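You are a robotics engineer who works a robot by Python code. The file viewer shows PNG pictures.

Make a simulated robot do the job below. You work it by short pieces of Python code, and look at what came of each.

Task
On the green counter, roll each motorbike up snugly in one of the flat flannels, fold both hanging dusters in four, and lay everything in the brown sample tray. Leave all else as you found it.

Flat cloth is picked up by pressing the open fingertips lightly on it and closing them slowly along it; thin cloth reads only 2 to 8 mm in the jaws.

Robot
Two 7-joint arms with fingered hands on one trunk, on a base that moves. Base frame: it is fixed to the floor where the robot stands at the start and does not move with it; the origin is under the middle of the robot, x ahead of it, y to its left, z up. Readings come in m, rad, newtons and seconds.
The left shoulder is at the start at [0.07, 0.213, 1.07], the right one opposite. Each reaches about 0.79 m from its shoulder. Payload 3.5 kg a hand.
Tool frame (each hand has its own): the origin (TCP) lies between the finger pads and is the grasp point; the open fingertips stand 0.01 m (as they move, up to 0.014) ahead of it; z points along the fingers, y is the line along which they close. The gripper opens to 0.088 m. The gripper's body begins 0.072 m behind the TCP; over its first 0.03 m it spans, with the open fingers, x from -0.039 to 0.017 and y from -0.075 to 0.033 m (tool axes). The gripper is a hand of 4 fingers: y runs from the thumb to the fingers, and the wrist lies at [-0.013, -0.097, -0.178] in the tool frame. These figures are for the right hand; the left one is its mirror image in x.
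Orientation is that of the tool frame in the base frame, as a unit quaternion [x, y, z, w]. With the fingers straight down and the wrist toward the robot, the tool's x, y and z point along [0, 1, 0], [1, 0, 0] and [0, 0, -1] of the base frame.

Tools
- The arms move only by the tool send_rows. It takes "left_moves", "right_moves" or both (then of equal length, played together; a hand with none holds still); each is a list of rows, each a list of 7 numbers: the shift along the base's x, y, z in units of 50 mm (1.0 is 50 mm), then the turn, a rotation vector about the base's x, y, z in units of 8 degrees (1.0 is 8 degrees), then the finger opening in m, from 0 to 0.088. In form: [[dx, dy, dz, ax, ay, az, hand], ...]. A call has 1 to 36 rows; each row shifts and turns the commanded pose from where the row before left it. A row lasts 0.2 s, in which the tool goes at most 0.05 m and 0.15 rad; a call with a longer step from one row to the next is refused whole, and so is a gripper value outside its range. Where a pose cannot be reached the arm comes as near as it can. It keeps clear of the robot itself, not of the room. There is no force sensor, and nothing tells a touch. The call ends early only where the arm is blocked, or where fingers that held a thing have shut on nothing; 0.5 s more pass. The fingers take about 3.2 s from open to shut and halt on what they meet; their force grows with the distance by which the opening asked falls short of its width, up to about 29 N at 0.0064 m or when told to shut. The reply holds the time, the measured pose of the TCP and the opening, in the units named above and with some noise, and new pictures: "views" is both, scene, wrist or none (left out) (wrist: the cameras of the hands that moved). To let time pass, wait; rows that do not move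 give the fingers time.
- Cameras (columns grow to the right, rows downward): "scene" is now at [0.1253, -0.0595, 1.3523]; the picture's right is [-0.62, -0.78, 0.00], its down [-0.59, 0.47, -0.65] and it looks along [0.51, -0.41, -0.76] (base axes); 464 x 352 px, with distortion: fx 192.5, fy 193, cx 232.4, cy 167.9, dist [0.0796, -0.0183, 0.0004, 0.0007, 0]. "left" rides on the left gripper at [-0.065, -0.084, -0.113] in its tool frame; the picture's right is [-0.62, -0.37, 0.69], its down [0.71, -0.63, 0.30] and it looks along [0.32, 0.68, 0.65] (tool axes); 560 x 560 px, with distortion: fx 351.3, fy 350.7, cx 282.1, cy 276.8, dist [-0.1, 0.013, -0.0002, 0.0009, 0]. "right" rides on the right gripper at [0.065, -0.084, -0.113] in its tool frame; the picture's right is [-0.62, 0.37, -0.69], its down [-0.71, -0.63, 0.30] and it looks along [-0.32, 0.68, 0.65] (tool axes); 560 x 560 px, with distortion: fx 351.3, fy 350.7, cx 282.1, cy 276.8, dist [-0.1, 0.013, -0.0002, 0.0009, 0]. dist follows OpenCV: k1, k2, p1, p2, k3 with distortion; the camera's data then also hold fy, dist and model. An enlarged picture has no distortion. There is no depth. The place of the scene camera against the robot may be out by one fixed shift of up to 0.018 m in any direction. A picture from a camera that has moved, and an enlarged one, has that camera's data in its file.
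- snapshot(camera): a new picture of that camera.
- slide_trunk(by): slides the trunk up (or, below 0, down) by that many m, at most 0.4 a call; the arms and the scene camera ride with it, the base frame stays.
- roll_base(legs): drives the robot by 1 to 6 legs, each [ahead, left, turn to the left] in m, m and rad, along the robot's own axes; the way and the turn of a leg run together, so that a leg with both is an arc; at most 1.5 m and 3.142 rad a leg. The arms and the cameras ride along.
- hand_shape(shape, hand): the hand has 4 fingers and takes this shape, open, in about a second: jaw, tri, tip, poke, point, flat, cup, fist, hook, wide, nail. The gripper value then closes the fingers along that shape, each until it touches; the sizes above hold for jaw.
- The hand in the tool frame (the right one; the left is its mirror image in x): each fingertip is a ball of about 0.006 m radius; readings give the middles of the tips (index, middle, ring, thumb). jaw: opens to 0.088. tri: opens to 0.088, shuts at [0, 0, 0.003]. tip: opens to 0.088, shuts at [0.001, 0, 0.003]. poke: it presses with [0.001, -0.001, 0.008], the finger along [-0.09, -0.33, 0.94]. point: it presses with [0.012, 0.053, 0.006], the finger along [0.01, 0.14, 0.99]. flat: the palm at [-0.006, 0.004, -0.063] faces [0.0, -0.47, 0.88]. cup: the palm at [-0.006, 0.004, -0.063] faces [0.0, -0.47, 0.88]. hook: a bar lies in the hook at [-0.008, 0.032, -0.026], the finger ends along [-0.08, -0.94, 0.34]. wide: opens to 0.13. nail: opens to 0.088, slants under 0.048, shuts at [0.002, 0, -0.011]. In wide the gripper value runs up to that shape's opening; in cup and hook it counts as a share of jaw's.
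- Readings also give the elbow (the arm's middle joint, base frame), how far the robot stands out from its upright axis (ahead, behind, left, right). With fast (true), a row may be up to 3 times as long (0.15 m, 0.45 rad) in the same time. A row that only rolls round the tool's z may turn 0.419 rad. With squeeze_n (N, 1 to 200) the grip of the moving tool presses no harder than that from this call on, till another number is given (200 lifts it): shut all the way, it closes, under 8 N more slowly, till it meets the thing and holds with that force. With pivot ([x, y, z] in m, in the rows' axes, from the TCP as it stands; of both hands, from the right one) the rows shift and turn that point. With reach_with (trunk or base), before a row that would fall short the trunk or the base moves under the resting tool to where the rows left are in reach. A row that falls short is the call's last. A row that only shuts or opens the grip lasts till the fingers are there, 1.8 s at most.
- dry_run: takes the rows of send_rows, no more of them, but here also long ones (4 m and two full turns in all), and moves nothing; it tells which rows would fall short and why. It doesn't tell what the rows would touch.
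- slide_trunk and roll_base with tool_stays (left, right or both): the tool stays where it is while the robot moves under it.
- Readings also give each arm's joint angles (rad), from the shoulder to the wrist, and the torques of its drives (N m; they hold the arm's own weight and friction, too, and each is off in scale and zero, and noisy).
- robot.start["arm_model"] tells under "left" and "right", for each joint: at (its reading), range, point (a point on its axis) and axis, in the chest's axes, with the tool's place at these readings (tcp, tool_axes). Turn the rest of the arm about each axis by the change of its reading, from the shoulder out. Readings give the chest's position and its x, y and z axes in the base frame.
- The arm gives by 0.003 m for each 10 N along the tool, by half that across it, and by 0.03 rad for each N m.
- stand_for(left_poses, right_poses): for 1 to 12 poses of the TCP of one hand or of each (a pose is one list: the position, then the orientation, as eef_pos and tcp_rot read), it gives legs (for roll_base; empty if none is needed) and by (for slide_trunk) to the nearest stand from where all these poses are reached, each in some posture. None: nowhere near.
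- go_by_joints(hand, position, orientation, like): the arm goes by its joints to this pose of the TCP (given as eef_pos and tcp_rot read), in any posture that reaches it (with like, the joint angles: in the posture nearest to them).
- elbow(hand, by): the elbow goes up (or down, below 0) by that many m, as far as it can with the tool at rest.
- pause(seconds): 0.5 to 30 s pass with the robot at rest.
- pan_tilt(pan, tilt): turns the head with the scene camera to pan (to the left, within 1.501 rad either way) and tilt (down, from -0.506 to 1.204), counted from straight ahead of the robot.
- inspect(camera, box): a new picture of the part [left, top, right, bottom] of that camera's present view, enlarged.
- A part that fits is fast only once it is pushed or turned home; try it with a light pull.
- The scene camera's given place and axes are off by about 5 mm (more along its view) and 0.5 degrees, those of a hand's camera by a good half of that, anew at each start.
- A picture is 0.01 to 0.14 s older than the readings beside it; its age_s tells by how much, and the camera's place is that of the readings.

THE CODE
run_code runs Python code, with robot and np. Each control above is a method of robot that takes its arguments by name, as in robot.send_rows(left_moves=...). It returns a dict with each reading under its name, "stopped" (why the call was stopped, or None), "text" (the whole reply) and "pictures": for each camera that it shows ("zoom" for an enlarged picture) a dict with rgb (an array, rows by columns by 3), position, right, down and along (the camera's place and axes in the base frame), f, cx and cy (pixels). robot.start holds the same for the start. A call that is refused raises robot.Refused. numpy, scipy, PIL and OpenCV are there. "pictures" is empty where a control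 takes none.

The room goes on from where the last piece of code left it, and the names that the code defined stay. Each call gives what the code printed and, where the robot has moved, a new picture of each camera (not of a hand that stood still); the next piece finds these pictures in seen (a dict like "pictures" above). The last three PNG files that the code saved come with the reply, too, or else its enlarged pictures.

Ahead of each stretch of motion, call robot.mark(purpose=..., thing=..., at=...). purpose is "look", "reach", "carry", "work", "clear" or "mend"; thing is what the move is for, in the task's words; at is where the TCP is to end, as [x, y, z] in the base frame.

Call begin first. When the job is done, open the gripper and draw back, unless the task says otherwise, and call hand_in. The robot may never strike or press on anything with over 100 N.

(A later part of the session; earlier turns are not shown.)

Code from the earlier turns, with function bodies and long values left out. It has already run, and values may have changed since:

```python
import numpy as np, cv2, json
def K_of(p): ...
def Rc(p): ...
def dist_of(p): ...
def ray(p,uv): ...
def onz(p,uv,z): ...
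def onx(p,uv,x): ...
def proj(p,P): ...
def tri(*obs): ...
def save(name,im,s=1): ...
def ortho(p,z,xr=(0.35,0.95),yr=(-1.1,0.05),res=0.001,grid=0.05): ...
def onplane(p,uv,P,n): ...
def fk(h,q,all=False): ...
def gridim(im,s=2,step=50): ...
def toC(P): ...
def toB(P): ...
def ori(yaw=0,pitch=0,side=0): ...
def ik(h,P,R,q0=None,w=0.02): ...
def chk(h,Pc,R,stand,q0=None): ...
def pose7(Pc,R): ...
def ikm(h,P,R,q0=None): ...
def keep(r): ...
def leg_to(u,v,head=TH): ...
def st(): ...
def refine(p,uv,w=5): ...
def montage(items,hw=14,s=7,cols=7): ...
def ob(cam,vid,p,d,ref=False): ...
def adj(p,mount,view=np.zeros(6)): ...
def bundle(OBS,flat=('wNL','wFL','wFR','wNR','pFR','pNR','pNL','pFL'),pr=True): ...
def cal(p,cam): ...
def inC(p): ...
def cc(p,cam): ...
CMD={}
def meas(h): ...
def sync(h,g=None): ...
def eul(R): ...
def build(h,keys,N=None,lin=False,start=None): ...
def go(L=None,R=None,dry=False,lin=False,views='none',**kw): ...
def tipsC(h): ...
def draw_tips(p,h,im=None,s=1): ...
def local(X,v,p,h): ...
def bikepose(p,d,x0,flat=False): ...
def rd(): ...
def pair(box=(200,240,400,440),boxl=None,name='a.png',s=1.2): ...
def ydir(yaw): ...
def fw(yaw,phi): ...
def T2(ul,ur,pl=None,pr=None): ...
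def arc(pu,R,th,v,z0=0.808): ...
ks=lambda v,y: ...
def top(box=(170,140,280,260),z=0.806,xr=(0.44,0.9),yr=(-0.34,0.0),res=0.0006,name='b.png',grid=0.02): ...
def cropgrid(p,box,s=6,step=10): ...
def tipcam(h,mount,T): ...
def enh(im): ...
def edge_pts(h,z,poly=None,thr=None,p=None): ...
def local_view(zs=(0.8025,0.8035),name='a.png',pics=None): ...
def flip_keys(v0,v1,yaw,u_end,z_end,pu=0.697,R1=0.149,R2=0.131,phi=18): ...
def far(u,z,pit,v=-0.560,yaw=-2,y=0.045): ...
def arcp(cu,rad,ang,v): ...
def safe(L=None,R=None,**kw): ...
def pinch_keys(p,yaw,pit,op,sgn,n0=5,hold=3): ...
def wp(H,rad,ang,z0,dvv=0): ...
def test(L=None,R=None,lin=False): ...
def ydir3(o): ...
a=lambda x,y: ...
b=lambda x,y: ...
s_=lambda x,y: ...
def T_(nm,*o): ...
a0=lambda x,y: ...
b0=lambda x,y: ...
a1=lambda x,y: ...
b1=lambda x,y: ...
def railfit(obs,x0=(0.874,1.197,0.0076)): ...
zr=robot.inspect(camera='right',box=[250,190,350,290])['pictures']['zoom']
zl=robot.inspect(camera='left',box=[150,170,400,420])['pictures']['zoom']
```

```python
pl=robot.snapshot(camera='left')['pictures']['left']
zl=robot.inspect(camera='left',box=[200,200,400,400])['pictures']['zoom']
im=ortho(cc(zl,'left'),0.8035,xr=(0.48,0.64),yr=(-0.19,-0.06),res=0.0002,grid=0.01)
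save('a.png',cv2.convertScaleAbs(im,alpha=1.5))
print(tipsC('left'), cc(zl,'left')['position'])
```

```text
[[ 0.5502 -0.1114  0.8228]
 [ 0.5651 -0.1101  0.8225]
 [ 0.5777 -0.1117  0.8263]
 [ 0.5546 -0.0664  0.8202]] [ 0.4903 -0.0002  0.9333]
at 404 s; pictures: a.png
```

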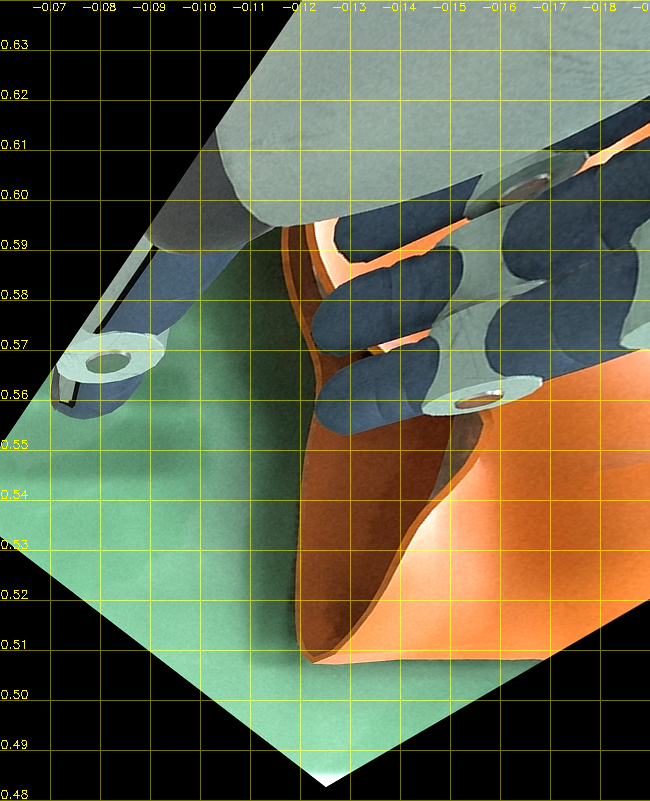

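```python
pp=np.array([0.556,-0.129,0.807])
robot.mark(purpose='reach',thing='orange duster',at=list(toB(pp)))
r=safe(L=[(2,(0.556,-0.096,0.843),(-90,3,0),0.031),(5,(0.556,-0.127,0.844),(-90,2.7,0),0.031),(8,tuple(pp+[0,0,0.013]),(-90,2.7,0),0.031),(11,tuple(pp),(-90,2.7,0),0.031)],views='wrist')
zl=robot.inspect(camera='left',box=[200,220,420,440])['pictures']['zoom'];save('c.png',cv2.convertScaleAbs(zl['rgb'],alpha=1.4),1.4)
rd();print(tipsC('left'))
```

```text
left at [ 0.5549 -0.1291  0.8106] ypr [-90.1   2.9  -0.2] off mm [-1.1 -0.1  3.6] grip 0.0294 q [ 1.68  0.05  0.08  1.84 -0.62  0.1  -1.7 ]
  left tq [10.52, -0.7, 0.24, 0.57, -0.12, 0.07, 0.05] tips [[-5.1, 21.8, 3.6], [8.8, 20.9, 4.0], [22.4, 22.4, 0.1], [-0.5, -23.2, 3.6]]
  right tq [10.25, 0.92, 2.91, 1.01, -1.08, -0.48, 0.04] tips [[6.7, -3.6, 0.5], [-11.7, -1.2, 3.1], [-23.0, -2.5, 0.1], [-1.3, 1.8, 1.1]]
[[ 0.5498 -0.151   0.8081]
 [ 0.5637 -0.1502  0.8076]
 [ 0.5773 -0.1515  0.8115]
 [ 0.5545 -0.1061  0.8058]]
at 408 s; pictures: scene, left, c.png
```

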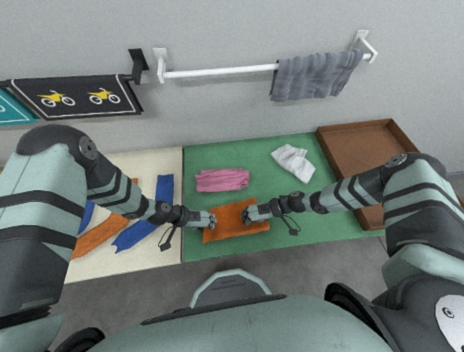

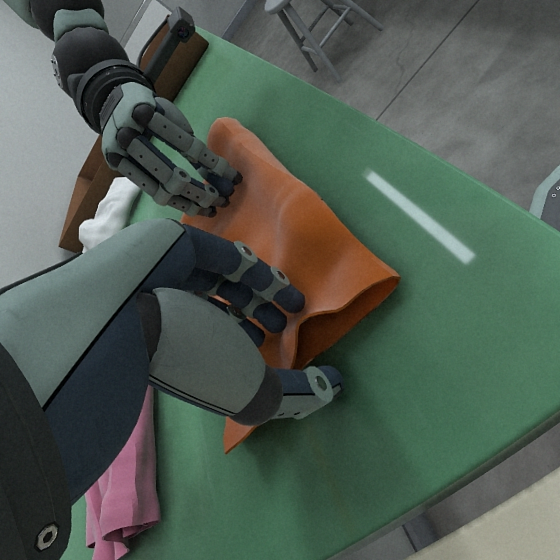

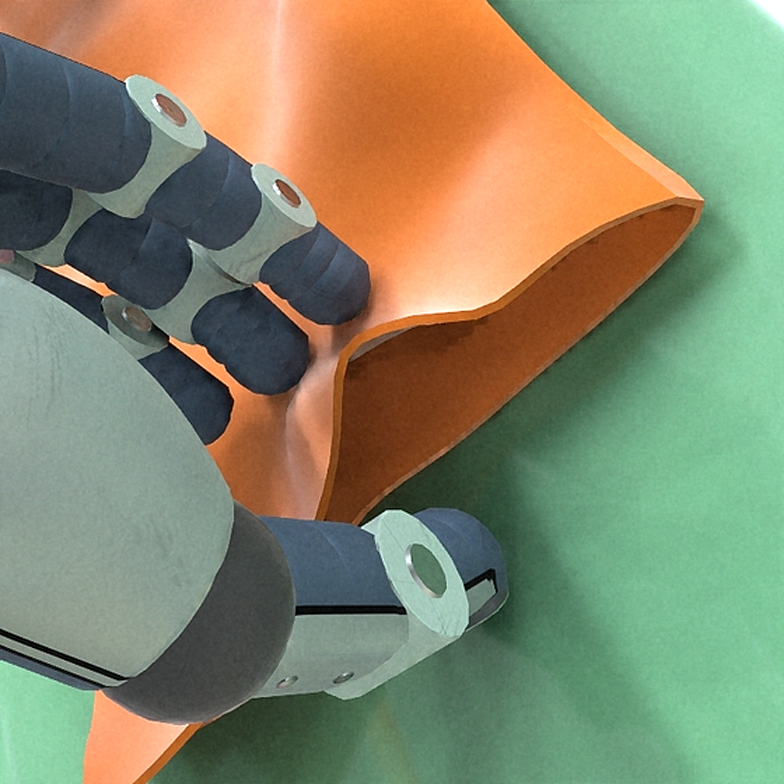

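```python
robot.mark(purpose='reach',thing='orange duster',at=list(toB([0.556,-0.143,0.807])))
r=safe(L=[(6,(0.556,-0.143,0.8065),(-90,2.7,0),0.0),(9,None,None,0.0)],lin=True,views='wrist',squeeze_n=11)
zl=robot.inspect(camera='left',box=[240,260,400,420])['pictures']['zoom'];save('c.png',cv2.convertScaleAbs(zl['rgb'],alpha=1.5),1.4)
rd();print(tipsC('left'))
```

```text
left at [ 0.5559 -0.1443  0.8107] ypr [-90.1   3.   -0.2] off mm [-0.1 -1.3  4.2] grip 0.0 q [ 1.68  0.02  0.1   1.83 -0.6   0.11 -1.66]
  left tq [9.97, 0.31, -0.13, 0.72, -0.04, 0.16, -0.07] tips [[-8.7, -2.1, 1.9], [8.9, 0.4, 2.8], [23.4, -1.3, 0.5], [2.2, -9.5, 2.8]]
  right tq [11.21, 1.79, 2.82, 1.39, -1.06, -0.31, 0.01] tips [[6.7, -3.6, 0.5], [-11.7, -1.2, 3.1], [-23.0, -2.5, 0.1], [-1.3, 1.8, 1.1]]
[[ 0.5472 -0.1423  0.8087]
 [ 0.5648 -0.1449  0.8079]
 [ 0.5793 -0.1431  0.8101]
 [ 0.5581 -0.1349  0.8074]]
at 412 s; pictures: scene, left, c.png
```

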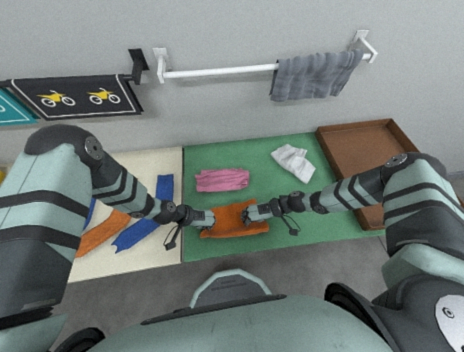

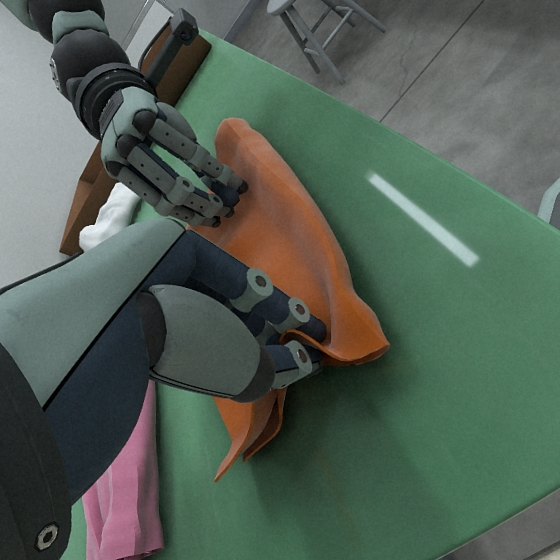

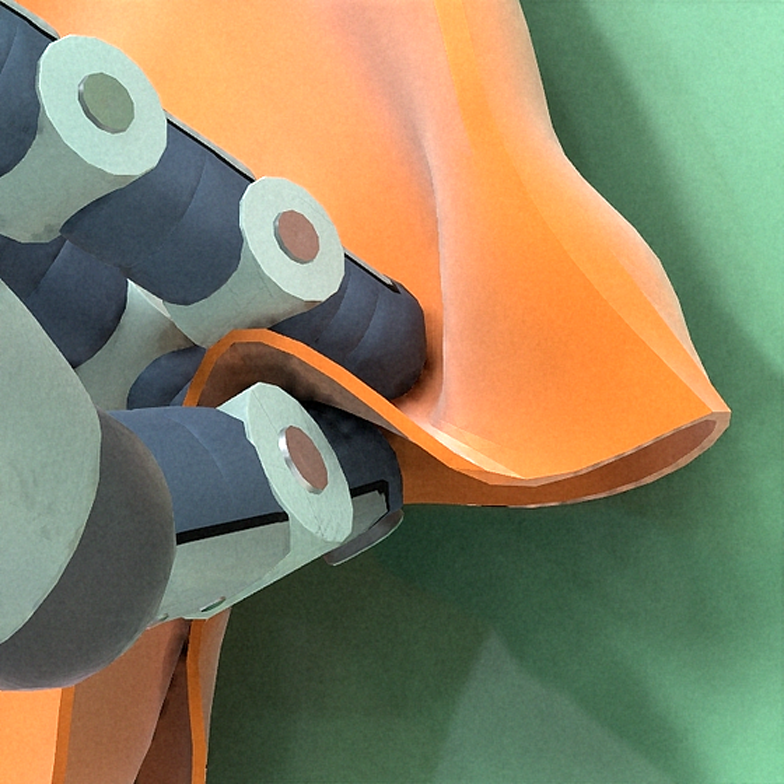

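```python
robot.mark(purpose='work',thing='orange duster',at=list(toB([0.556,-0.165,0.858])))
r=safe(L=[(3,(0.556,-0.147,0.826),(-90,2,0),0.0),(7,(0.556,-0.165,0.858),(-90,-2,0),0.0)],views='both')
zl=robot.inspect(camera='left',box=[200,240,440,480])['pictures']['zoom'];save('c.png',cv2.convertScaleAbs(zl['rgb'],alpha=1.4),1.4)
pr=robot.snapshot(camera='right')['pictures']['right'];save('a.png',pr['rgb'],1.3)
rd()
```

```text
left at [ 0.555  -0.1656  0.8593] ypr [-90.   -1.6  -0.3] off mm [-1.  -0.6  1.3] grip 0.0 q [ 1.88 -0.06  0.19  1.97 -0.46  0.14 -1.51]
  left tq [12.02, 0.46, 1.16, 0.35, -0.85, -0.01, 0.05] tips [[-4.6, -0.7, 2.2], [11.0, 1.0, 3.9], [23.4, -1.3, 0.5], [4.1, -7.4, 1.8]]
  right tq [10.23, 0.84, 3.0, 1.03, -1.06, -0.36, 0.02] tips [[7.5, 0.9, 2.4], [-11.5, 2.0, 2.8], [-22.8, 1.8, 0.2], [-1.8, 0.2, -0.5]]
at 414 s; pictures: scene, left, c.png, a.png
```

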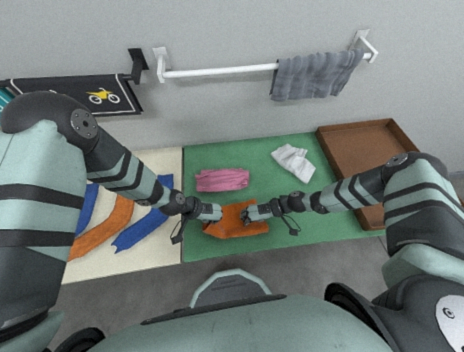

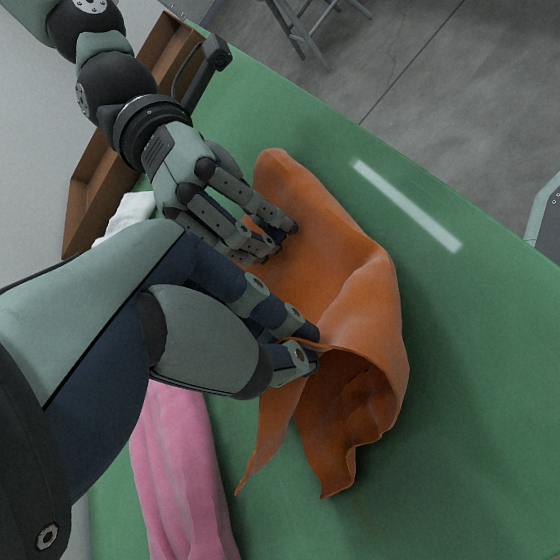

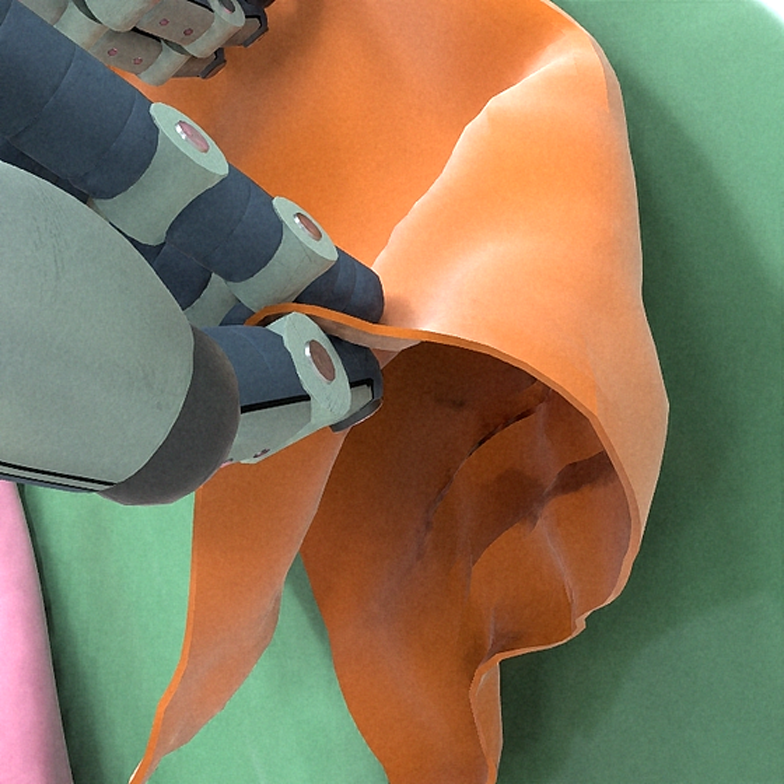

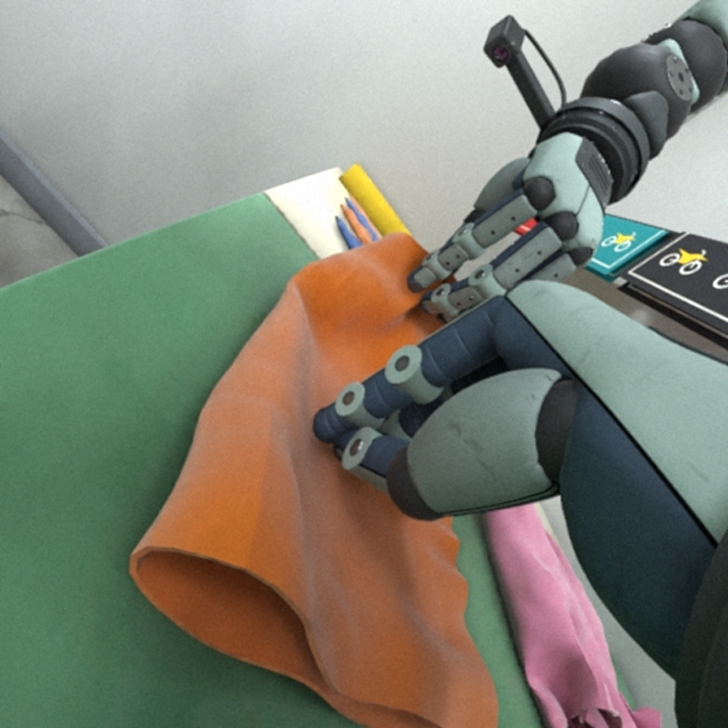

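```python
robot.mark(purpose='mend',thing='orange duster',at=list(toB([0.556,-0.100,0.85])))
r=safe(L=[(4,(0.556,-0.147,0.828),(-90,3,0),0.0),(6,(0.556,-0.144,0.817),(-90,6,0),0.0)],views='none')
r=safe(L=[(5,(0.556,-0.131,0.818),(-90,6,0),0.03),(10,(0.556,-0.098,0.816),(-90,4,0),0.03),(14,(0.556,-0.098,0.85),(-90,2,0),0.05)],lin=True,views='both')
zs=top(box=(150,170,290,300),z=0.81,xr=(0.44,0.72),yr=(-0.42,-0.04),res=0.0005)
zl=robot.inspect(camera='left',box=[150,130,420,400])['pictures']['zoom'];save('c.png',zl['rgb'],1.4)
rd()
```

```text
left at [ 0.5549 -0.1435  0.8181] ypr [-90.1   6.2  -0.2] off mm [-1.1  0.5  1.1] grip 0.0 q [ 1.68  0.08  0.11  1.84 -0.64  0.09 -1.72]
left at [ 0.5548 -0.0989  0.8506] ypr [-90.    2.2  -0.4] off mm [-1.2 -0.9  0.6] grip 0.0492 q [ 1.83  0.11  0.02  1.98 -0.63  0.05 -1.74]
  left tq [11.67, -0.44, 0.69, 0.98, -0.9, 0.02, 0.06] tips [[-4.5, 31.6, 3.4], [8.7, 30.7, 4.4], [24.0, 31.1, -0.4], [-0.1, -30.0, 2.9]]
  right tq [10.64, 1.26, 3.09, 1.15, -1.08, -0.37, 0.06] tips [[6.0, -2.8, 1.6], [-9.2, -2.2, 3.7], [-22.8, -2.5, -0.9], [-1.1, 5.0, -0.2]]
at 421 s; pictures: scene, left, b.png, c.png
```

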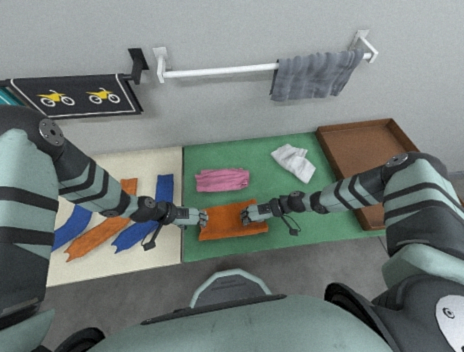

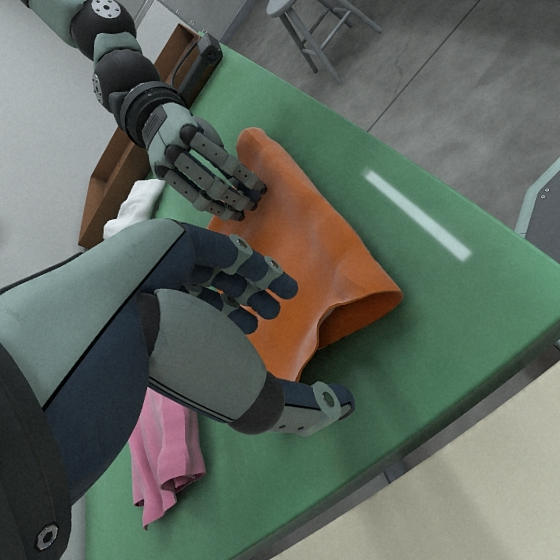

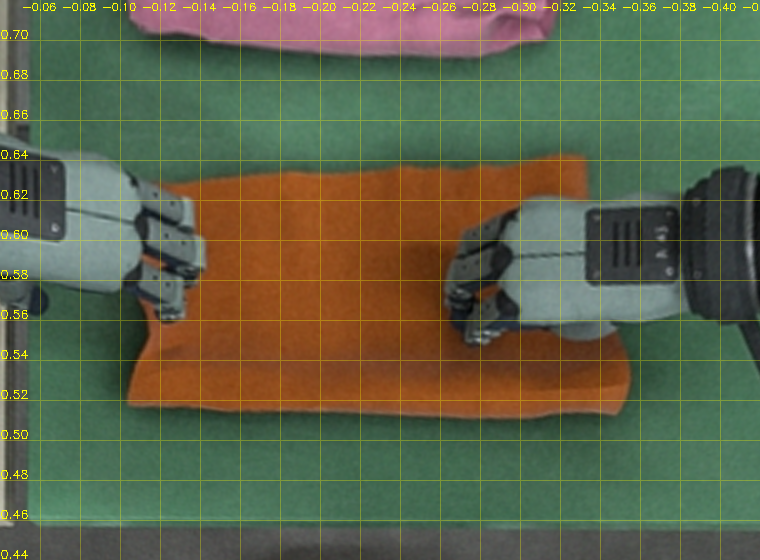

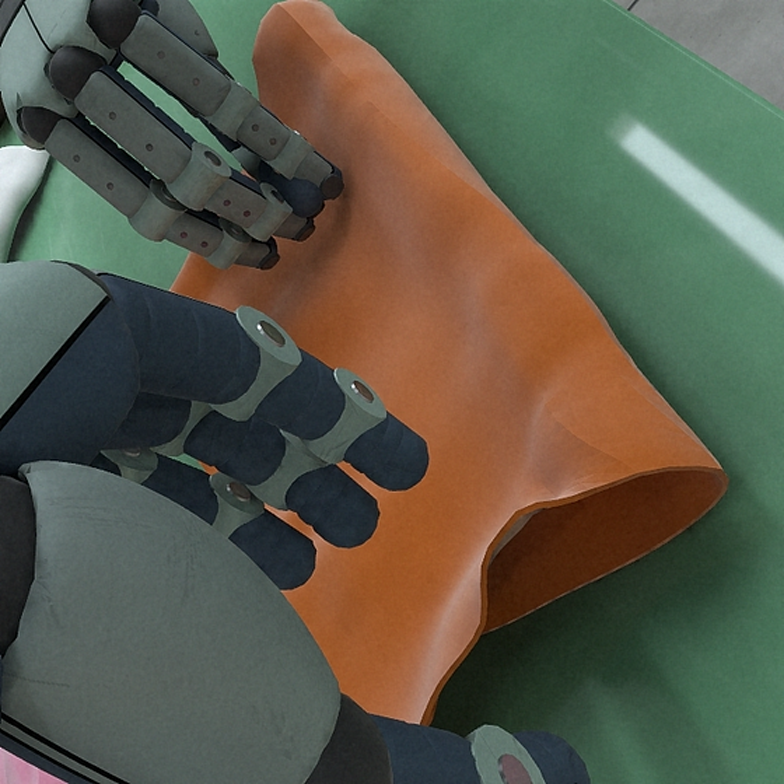

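```python
zl=robot.inspect(camera='left',box=[180,200,440,460])['pictures']['zoom']
im=ortho(cc(zl,'left'),0.8035,xr=(0.48,0.68),yr=(-0.22,-0.05),res=0.0003,grid=0.01)
pr=robot.snapshot(camera='right')['pictures']['right']
im2=ortho(cc(pr,'right'),0.8045,xr=(0.48,0.68),yr=(-0.39,-0.22),res=0.0003,grid=0.01)
save('a.png',cv2.convertScaleAbs(np.hstack([im,im2]),alpha=1.4))
save('c.png',pr['rgb'],1.4)
print(cc(zl,'left')['position'],cc(pr,'right')['position'],cc(zs,'scene')['position'])
```

```text
[ 0.4904 -0.0111  0.9607] [ 0.4906 -0.4031  0.8764] [ 0.349  -0.2002  1.5182]
at 424 s; pictures: a.png, c.png
```

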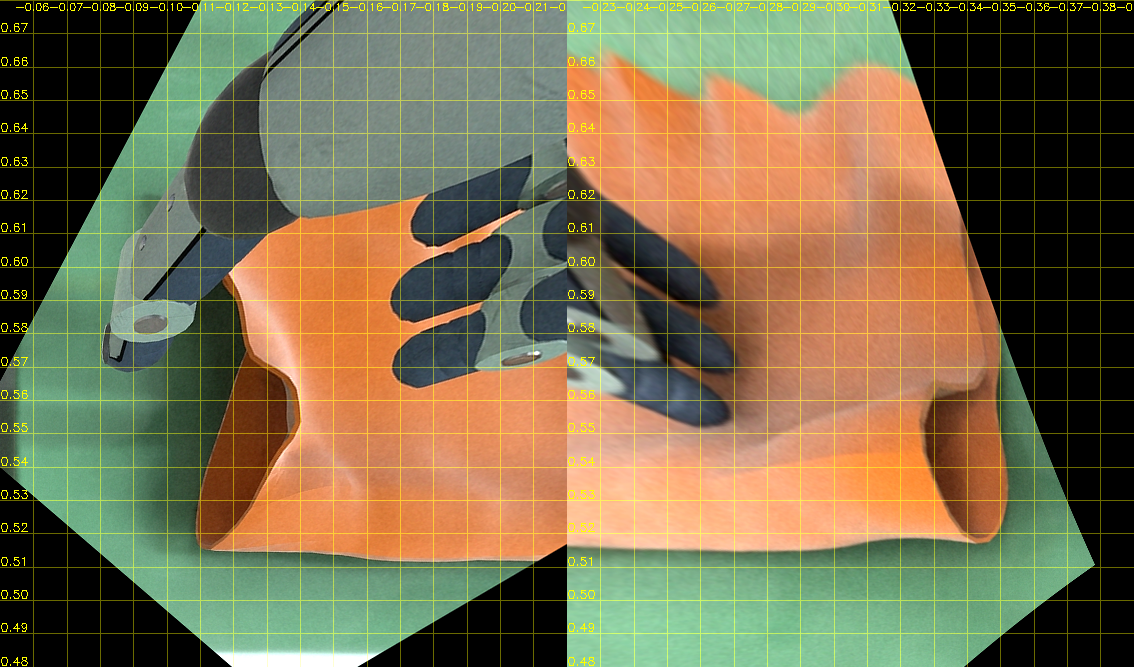

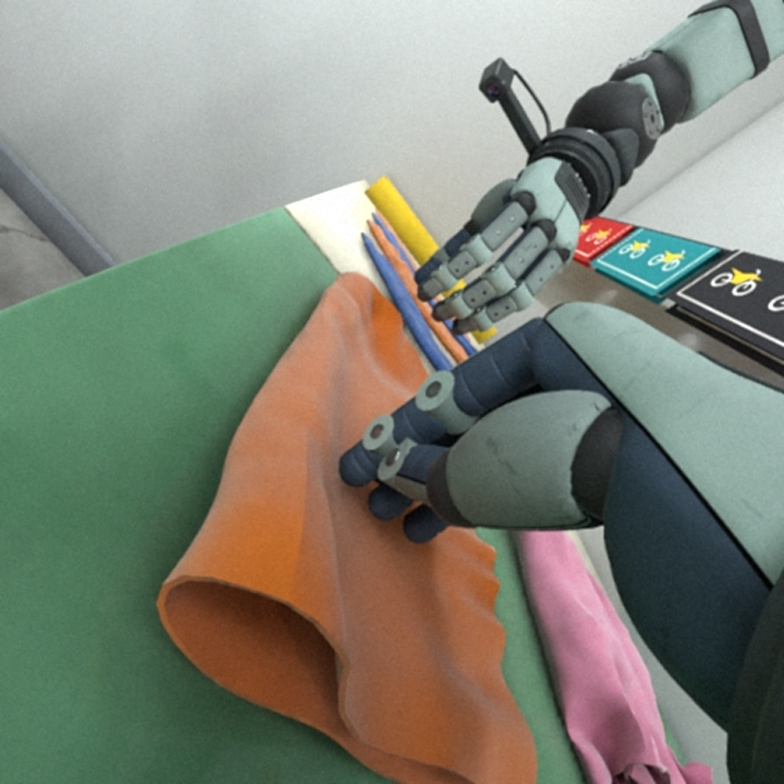

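```python
pm=np.array([0.559,-0.2265,0.8083])
robot.mark(purpose='reach',thing='orange duster',at=list(toB(pm)))
L=[(2,(0.557,-0.108,0.856),(-89,1,0),0.075),(9,(0.559,-0.222,0.852),(-89,1,0),0.075),(12,tuple(pm+[0,0,0.014]),(-89,1,0),0.075),(15,tuple(pm),(-89,0.8,0),0.075)]
R=[(3,(0.565,-0.283,0.85),(90,26,0),0.0),(10,(0.62,-0.39,0.89),(85,20,0),0.0)]
r=safe(L,R,views='both')
rd();print(tipsC('left'))
zs=top(box=(150,170,290,300),z=0.81,xr=(0.44,0.72),yr=(-0.42,-0.04),res=0.0005)
```

```text
left at [ 0.558  -0.2276  0.8103] ypr [-89.    1.2  -0.2] off mm [-1.  -1.1  2. ] grip 0.0762 q [ 1.68 -0.18  0.24  1.74 -0.44  0.18 -1.42]
right at [ 0.6192 -0.3913  0.8907] ypr [85.4 20.1 -0.1] off mm [-0.8 -1.3  0.7] grip 0.0 q [ 1.74  0.95  0.43  1.7  -0.25 -0.64 -2.1 ]
  left tq [11.92, -0.03, 1.04, 0.69, -0.48, 0.16, 0.07] tips [[-6.8, 43.3, 4.4], [8.3, 43.6, 4.5], [23.7, 43.9, -0.8], [0.0, -44.5, 3.3]]
  right tq [10.24, -1.76, 3.75, -0.36, -1.03, -0.35, 0.01] tips [[8.4, 1.6, 1.8], [-9.4, -0.3, 3.4], [-22.8, 1.7, -0.5], [0.1, 5.2, 0.9]]
[[ 0.5519 -0.2711  0.8068]
 [ 0.5671 -0.2711  0.8067]
 [ 0.5825 -0.271   0.8119]
 [ 0.5572 -0.1832  0.8061]]
at 428 s; pictures: scene, right, left, b.png
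```

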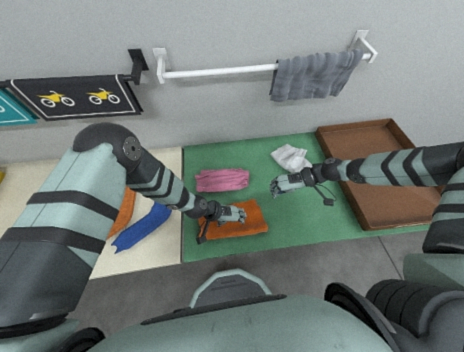

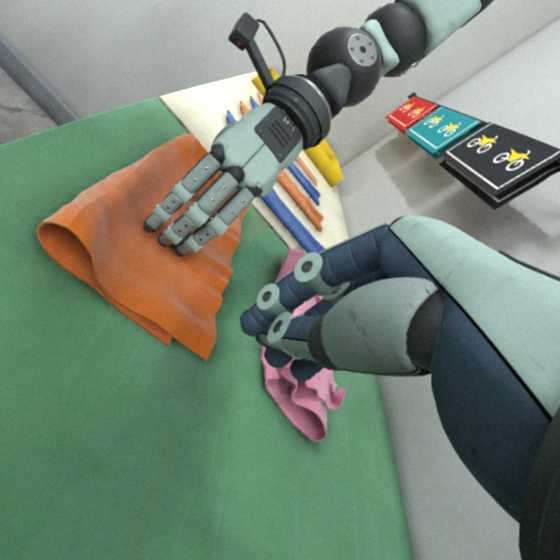

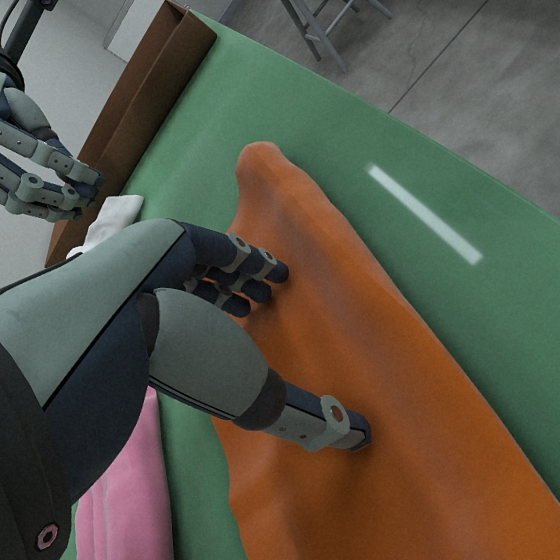

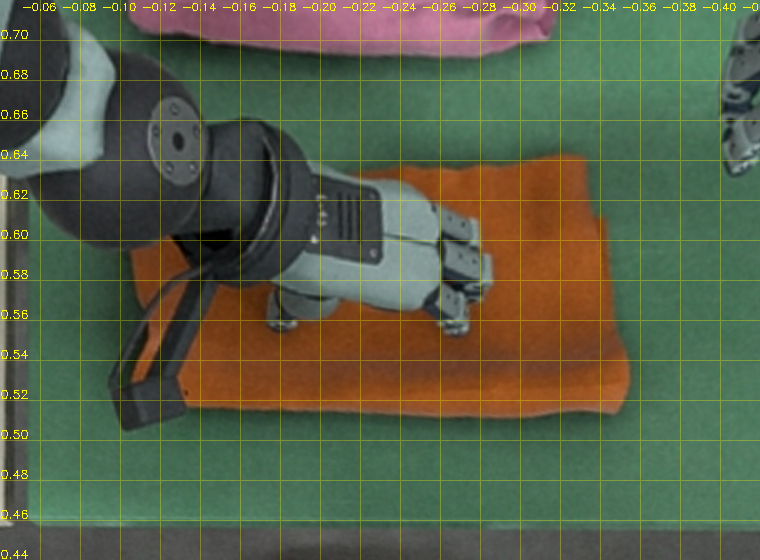

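```python
pl=cc(r['pictures']['left'],'left');pr=cc(r['pictures']['right'],'right')
p0,R0=meas('left')
def cam_at(pic,p0,R0,p1,R1):
    q=dict(pic);M=R1@R0.T
    q['position']=p1+M@(np.array(pic['position'])-p0)
    for k in ('right','down','along'): q[k]=M@np.array(pic[k])
    return q
q=cam_at(pl,p0,R0,np.array([0.555,-0.1656,0.8593]),ori(-90,-1.6,-0.3))
for uv in [(322,497),(303,455),(293,418),(355,480)]: print('t414',uv,np.round(onz(q,uv,0.804),3))
q=cam_at(pl,p0,R0,np.array([0.5631,-0.1397,0.811]),ori(-89.1,6.5,0))
for uv,z in [((261,448),0.804),((226,423),0.81),((226,423),0.82)]: print('t388',uv,np.round(onz(q,uv,z),3))
zr=robot.inspect(camera='right',box=[20,120,280,380])['pictures']['zoom'];save('c.png',zr['rgb'],1.5)
im2=ortho(cc(zr,'right'),0.8045,xr=(0.48,0.68),yr=(-0.39,-0.1),res=0.0003,grid=0.01);save('a.png',im2)
```

```text
t414 (322, 497) [ 0.62  -0.122  0.804]
t414 (303, 455) [ 0.62  -0.147  0.804]
t414 (293, 418) [ 0.616 -0.168  0.804]
t414 (355, 480) [ 0.597 -0.12   0.804]
t388 (261, 448) [ 0.609 -0.117  0.804]
t388 (226, 423) [ 0.623 -0.137  0.81 ]
t388 (226, 423) [ 0.611 -0.128  0.82 ]
at 430 s; pictures: c.png, a.png
```

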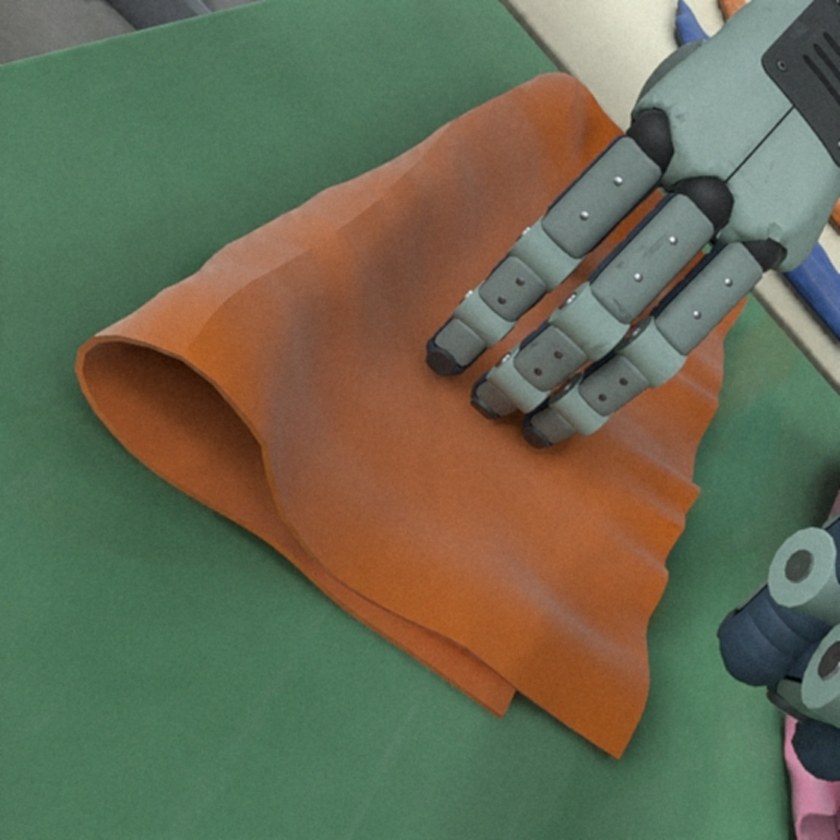

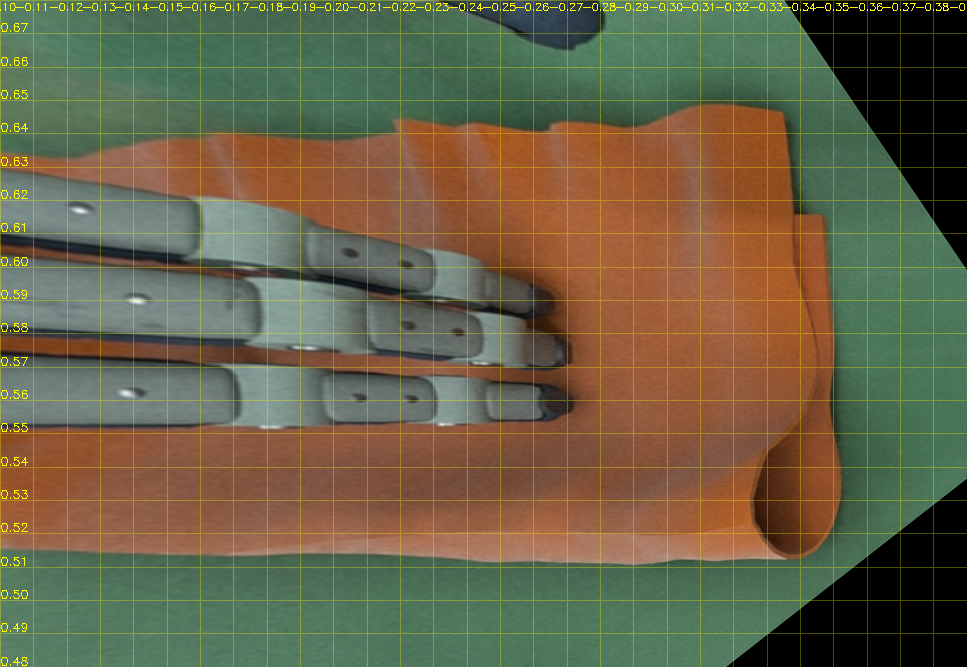

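```python
robot.mark(purpose='work',thing='orange duster',at=list(toB([0.539,-0.2285,0.8083])))
r=safe(L=[(8,(0.539,-0.2285,0.8083),(-94,0.8,0),0.075)],views='both')
rd();print(tipsC('left'))
zr=robot.inspect(camera='right',box=[10,120,270,380])['pictures']['zoom'];save('c.png',zr['rgb'],1.5)
im2=ortho(cc(zr,'right'),0.8045,xr=(0.47,0.68),yr=(-0.39,-0.1),res=0.0003,grid=0.01);save('a.png',im2)
```

```text
left at [ 0.5374 -0.2299  0.8106] ypr [-93.9   1.   -0.5] off mm [-1.6 -1.4  2.3] grip 0.0777 q [ 1.68 -0.21  0.24  1.76 -0.45  0.17 -1.47]
  left tq [11.31, 0.46, 0.71, 1.2, -0.38, -0.05, 0.07] tips [[-6.8, 43.3, 4.4], [8.3, 43.6, 4.5], [23.7, 43.9, -0.8], [0.0, -44.5, 3.3]]
  right tq [10.77, -1.39, 3.81, -0.1, -0.98, -0.34, 0.02] tips [[9.0, 1.6, 2.4], [-8.9, 0.4, 3.2], [-22.8, 1.7, -0.5], [0.1, 4.1, -0.6]]
[[ 0.5276 -0.2728  0.807 ]
 [ 0.5427 -0.2741  0.8068]
 [ 0.5581 -0.2753  0.8119]
 [ 0.5404 -0.1856  0.8066]]
at 434 s; pictures: scene, left, c.png, a.png
```

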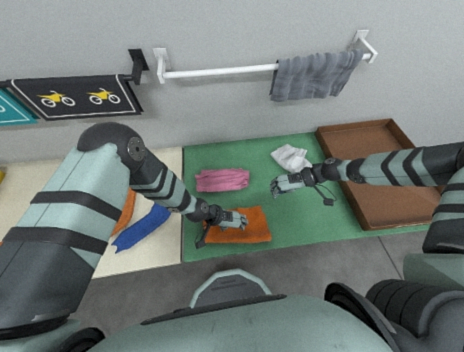

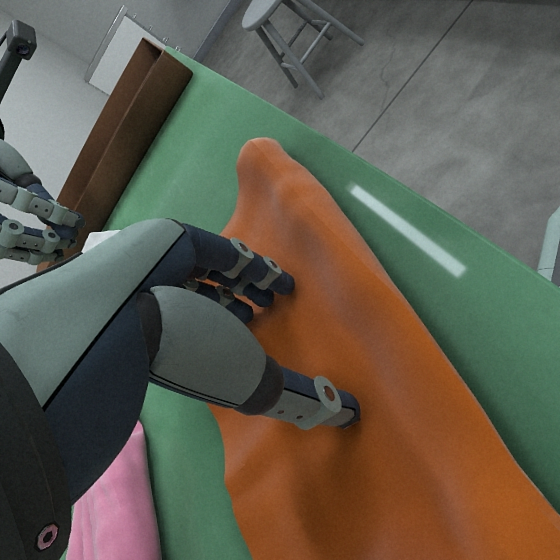

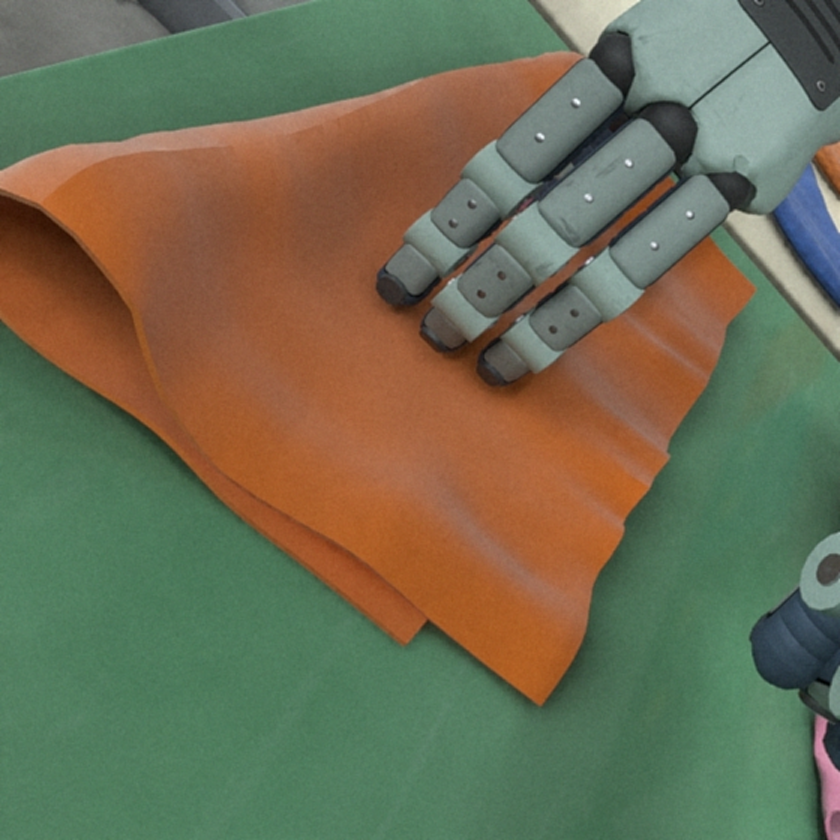

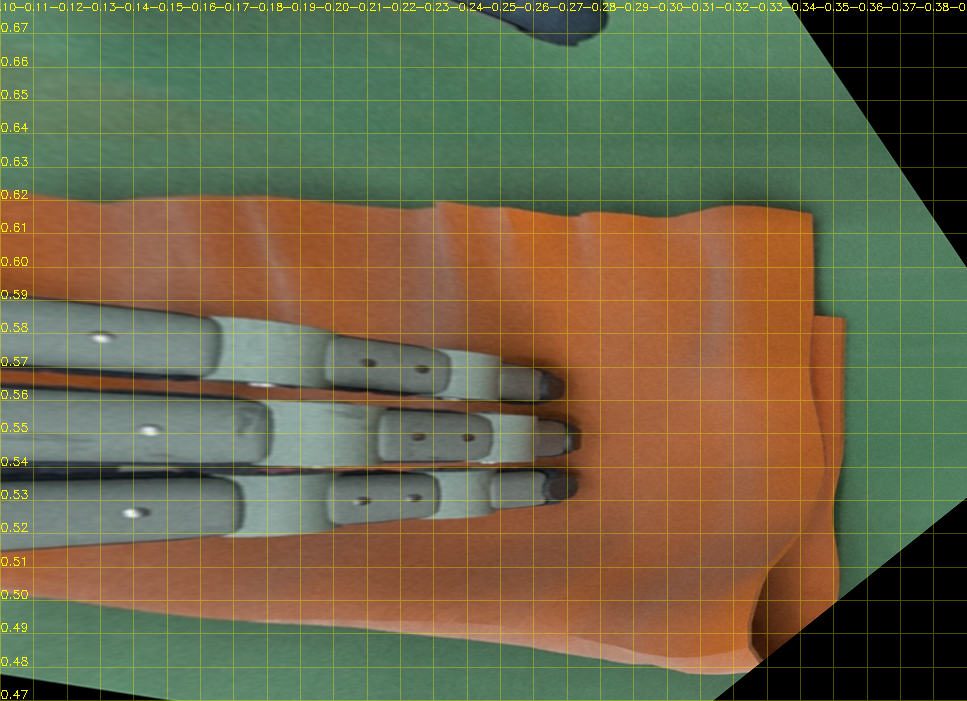

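```python
robot.mark(purpose='work',thing='orange duster',at=list(toB([0.611,-0.287,0.816])))
L=[(3,(0.541,-0.224,0.838),(-93,1,0),0.075),(8,(0.545,-0.165,0.85),(-92,1,0),0.075)]
R=[(3,(0.619,-0.375,0.882),(87,18,0),0.03),(10,(0.6115,-0.290,0.836),(90,15,0),0.03),(14,(0.6115,-0.287,0.816),(90,15,0),0.03)]
r=safe(L,R,views='both')
rd();print(tipsC('right'))
zs=top(box=(150,170,290,300),z=0.806,xr=(0.44,0.72),yr=(-0.42,-0.04),res=0.0005)
```

```text
left at [ 0.5434 -0.166   0.8513] ypr [-92.1   1.1  -0.3] off mm [-1.6 -1.   1.3] grip 0.0729 q [ 1.84 -0.07  0.14  1.97 -0.55  0.15 -1.59]
right at [ 0.6108 -0.2883  0.818 ] ypr [90.2 15.2  0.1] off mm [-0.7 -1.3  2. ] grip 0.0309 q [ 1.5   0.63  0.55  1.62 -0.27 -0.39 -2.05]
  left tq [11.3, 0.47, 1.17, 0.63, -0.94, -0.02, 0.08] tips [[-5.1, 43.6, 3.1], [8.8, 43.9, 3.2], [23.1, 43.4, -0.2], [-0.6, -44.2, 1.7]]
  right tq [11.16, -0.59, 2.77, -0.07, -0.5, -0.09, 0.02] tips [[6.1, 20.7, 3.1], [-9.3, 21.3, 3.7], [-22.8, 20.7, 0.1], [-0.6, -22.5, 2.1]]
[[ 0.6047 -0.2675  0.8204]
 [ 0.6201 -0.2667  0.82  ]
 [ 0.6336 -0.2682  0.8233]
 [ 0.6115 -0.3094  0.8101]]
at 438 s; pictures: scene, right, left, b.png
```

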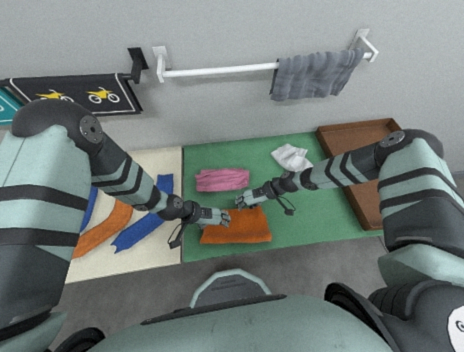

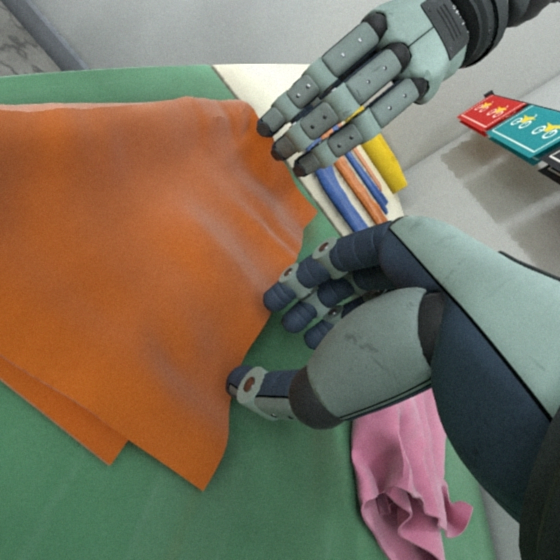

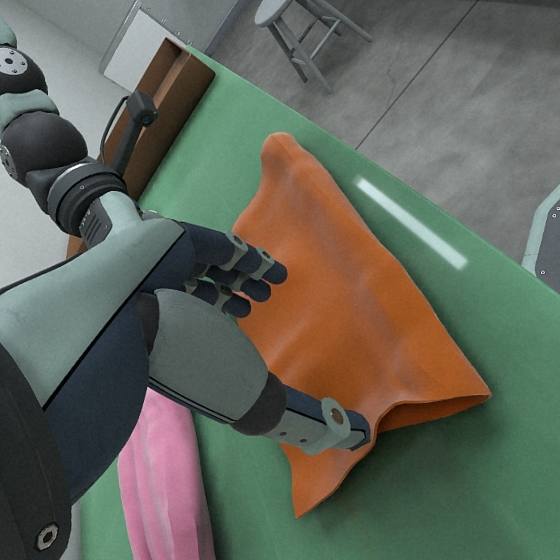

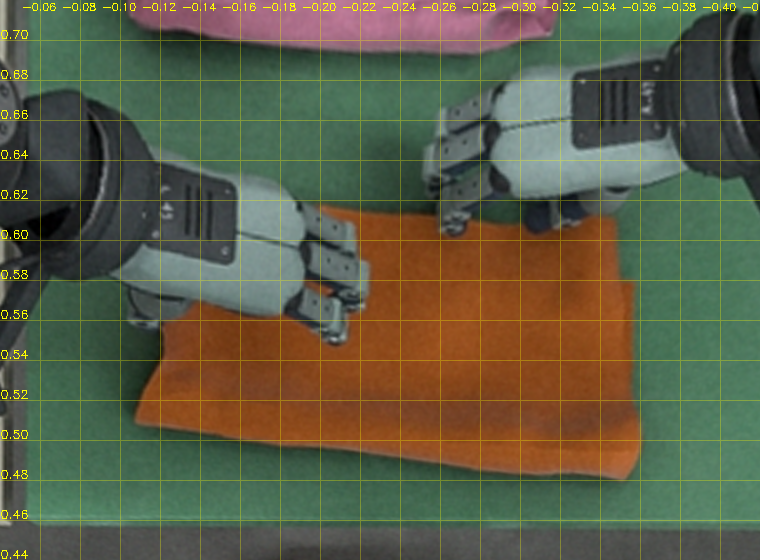

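```python
robot.mark(purpose='work',thing='orange duster',at=list(toB([0.587,-0.289,0.816])))
r=safe(R=[(8,(0.587,-0.289,0.816),(90,15,0),0.03)],views='both')
zs=top(box=(150,170,290,300),z=0.806,xr=(0.44,0.72),yr=(-0.42,-0.04),res=0.0005)
save('a.png',robot.snapshot(camera='left')['pictures']['left']['rgb'],1.3)
```

```text
right at [ 0.5873 -0.2902  0.8178] ypr [90.1 15.2  0.1] off mm [ 0.3 -1.2  1.8] grip 0.0312 q [ 1.51  0.66  0.52  1.71 -0.28 -0.33 -2.1 ]
at 439 s; pictures: scene, right, b.png, a.png
```

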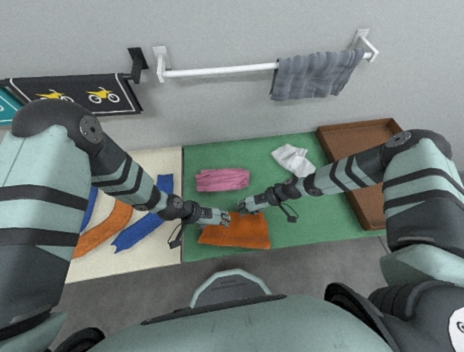

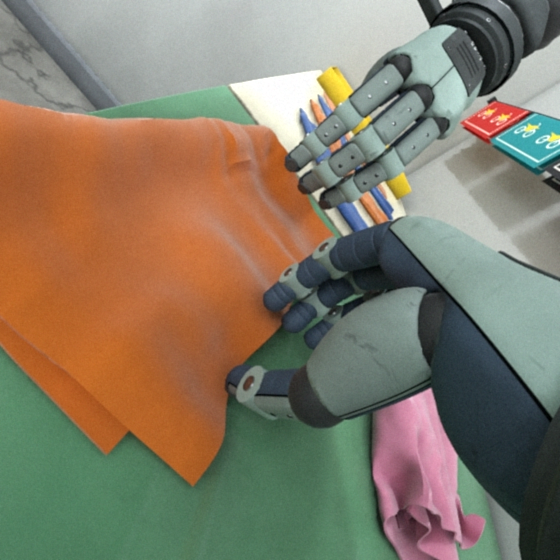

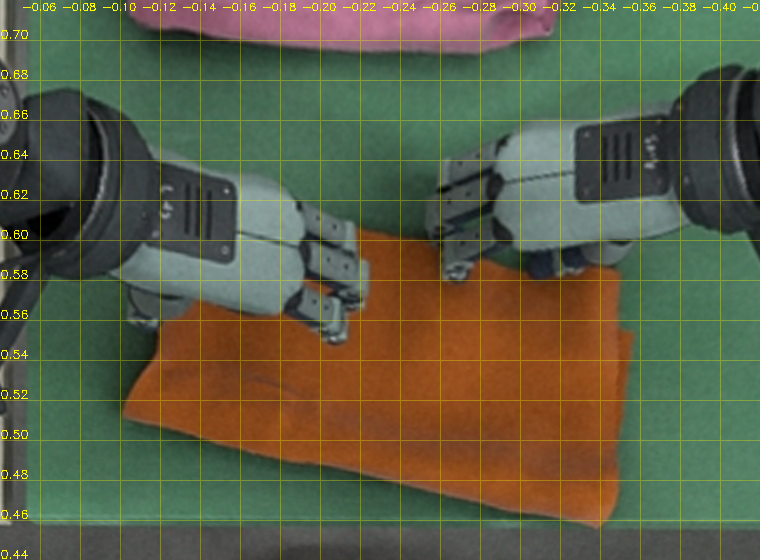

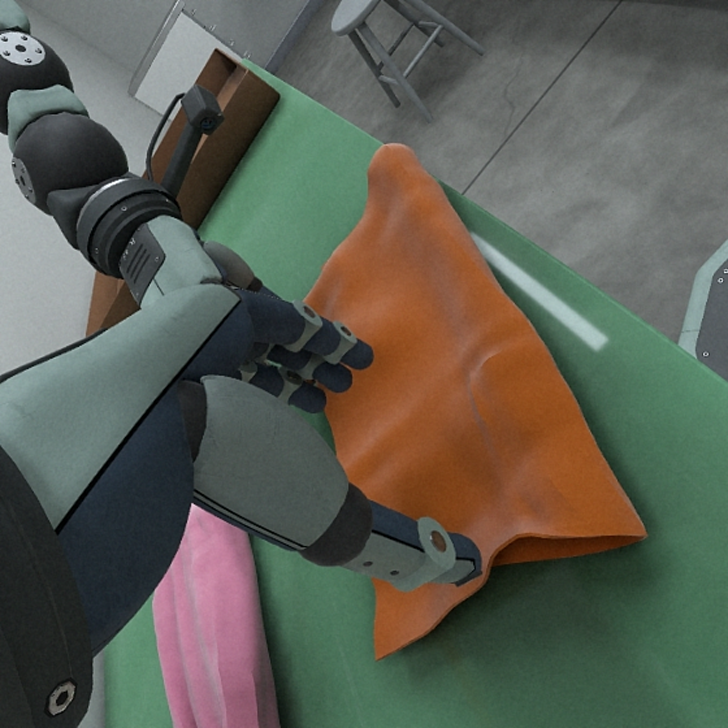

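```python
robot.mark(purpose='mend',thing='orange duster',at=list(toB([0.615,-0.385,0.84])))
L=[(8,(0.56,-0.155,0.86),(-60,0,0),0.02),(20,(0.632,-0.215,0.85),(-12,-5,0),0.0)]
R=[(9,(0.634,-0.286,0.816),(90,15,0),0.03),(10,None,None,0.03),(13,(0.634,-0.295,0.84),(90,10,0),0.03),(20,(0.612,-0.372,0.835),(90,-5,0),0.03)]
r=safe(L,R,views='both')
zs=top(box=(150,170,290,300),z=0.806,xr=(0.44,0.72),yr=(-0.42,-0.04),res=0.0005)
```

```text
left at [ 0.6301 -0.2149  0.8512] ypr [-12.1  -4.8  -0.2] off mm [-1.9  0.1  1.2] grip 0.0 q [ 1.74 -0.2   0.72  1.78  0.75  0.56  0.15]
right at [ 0.6115 -0.3733  0.8354] ypr [90.2 -4.5  0.3] off mm [-0.5 -1.3  0.4] grip 0.0306 q [ 1.78  0.63  0.38  1.78 -0.   -0.26 -2.05]
at 445 s; pictures: scene, right, left, b.png
```

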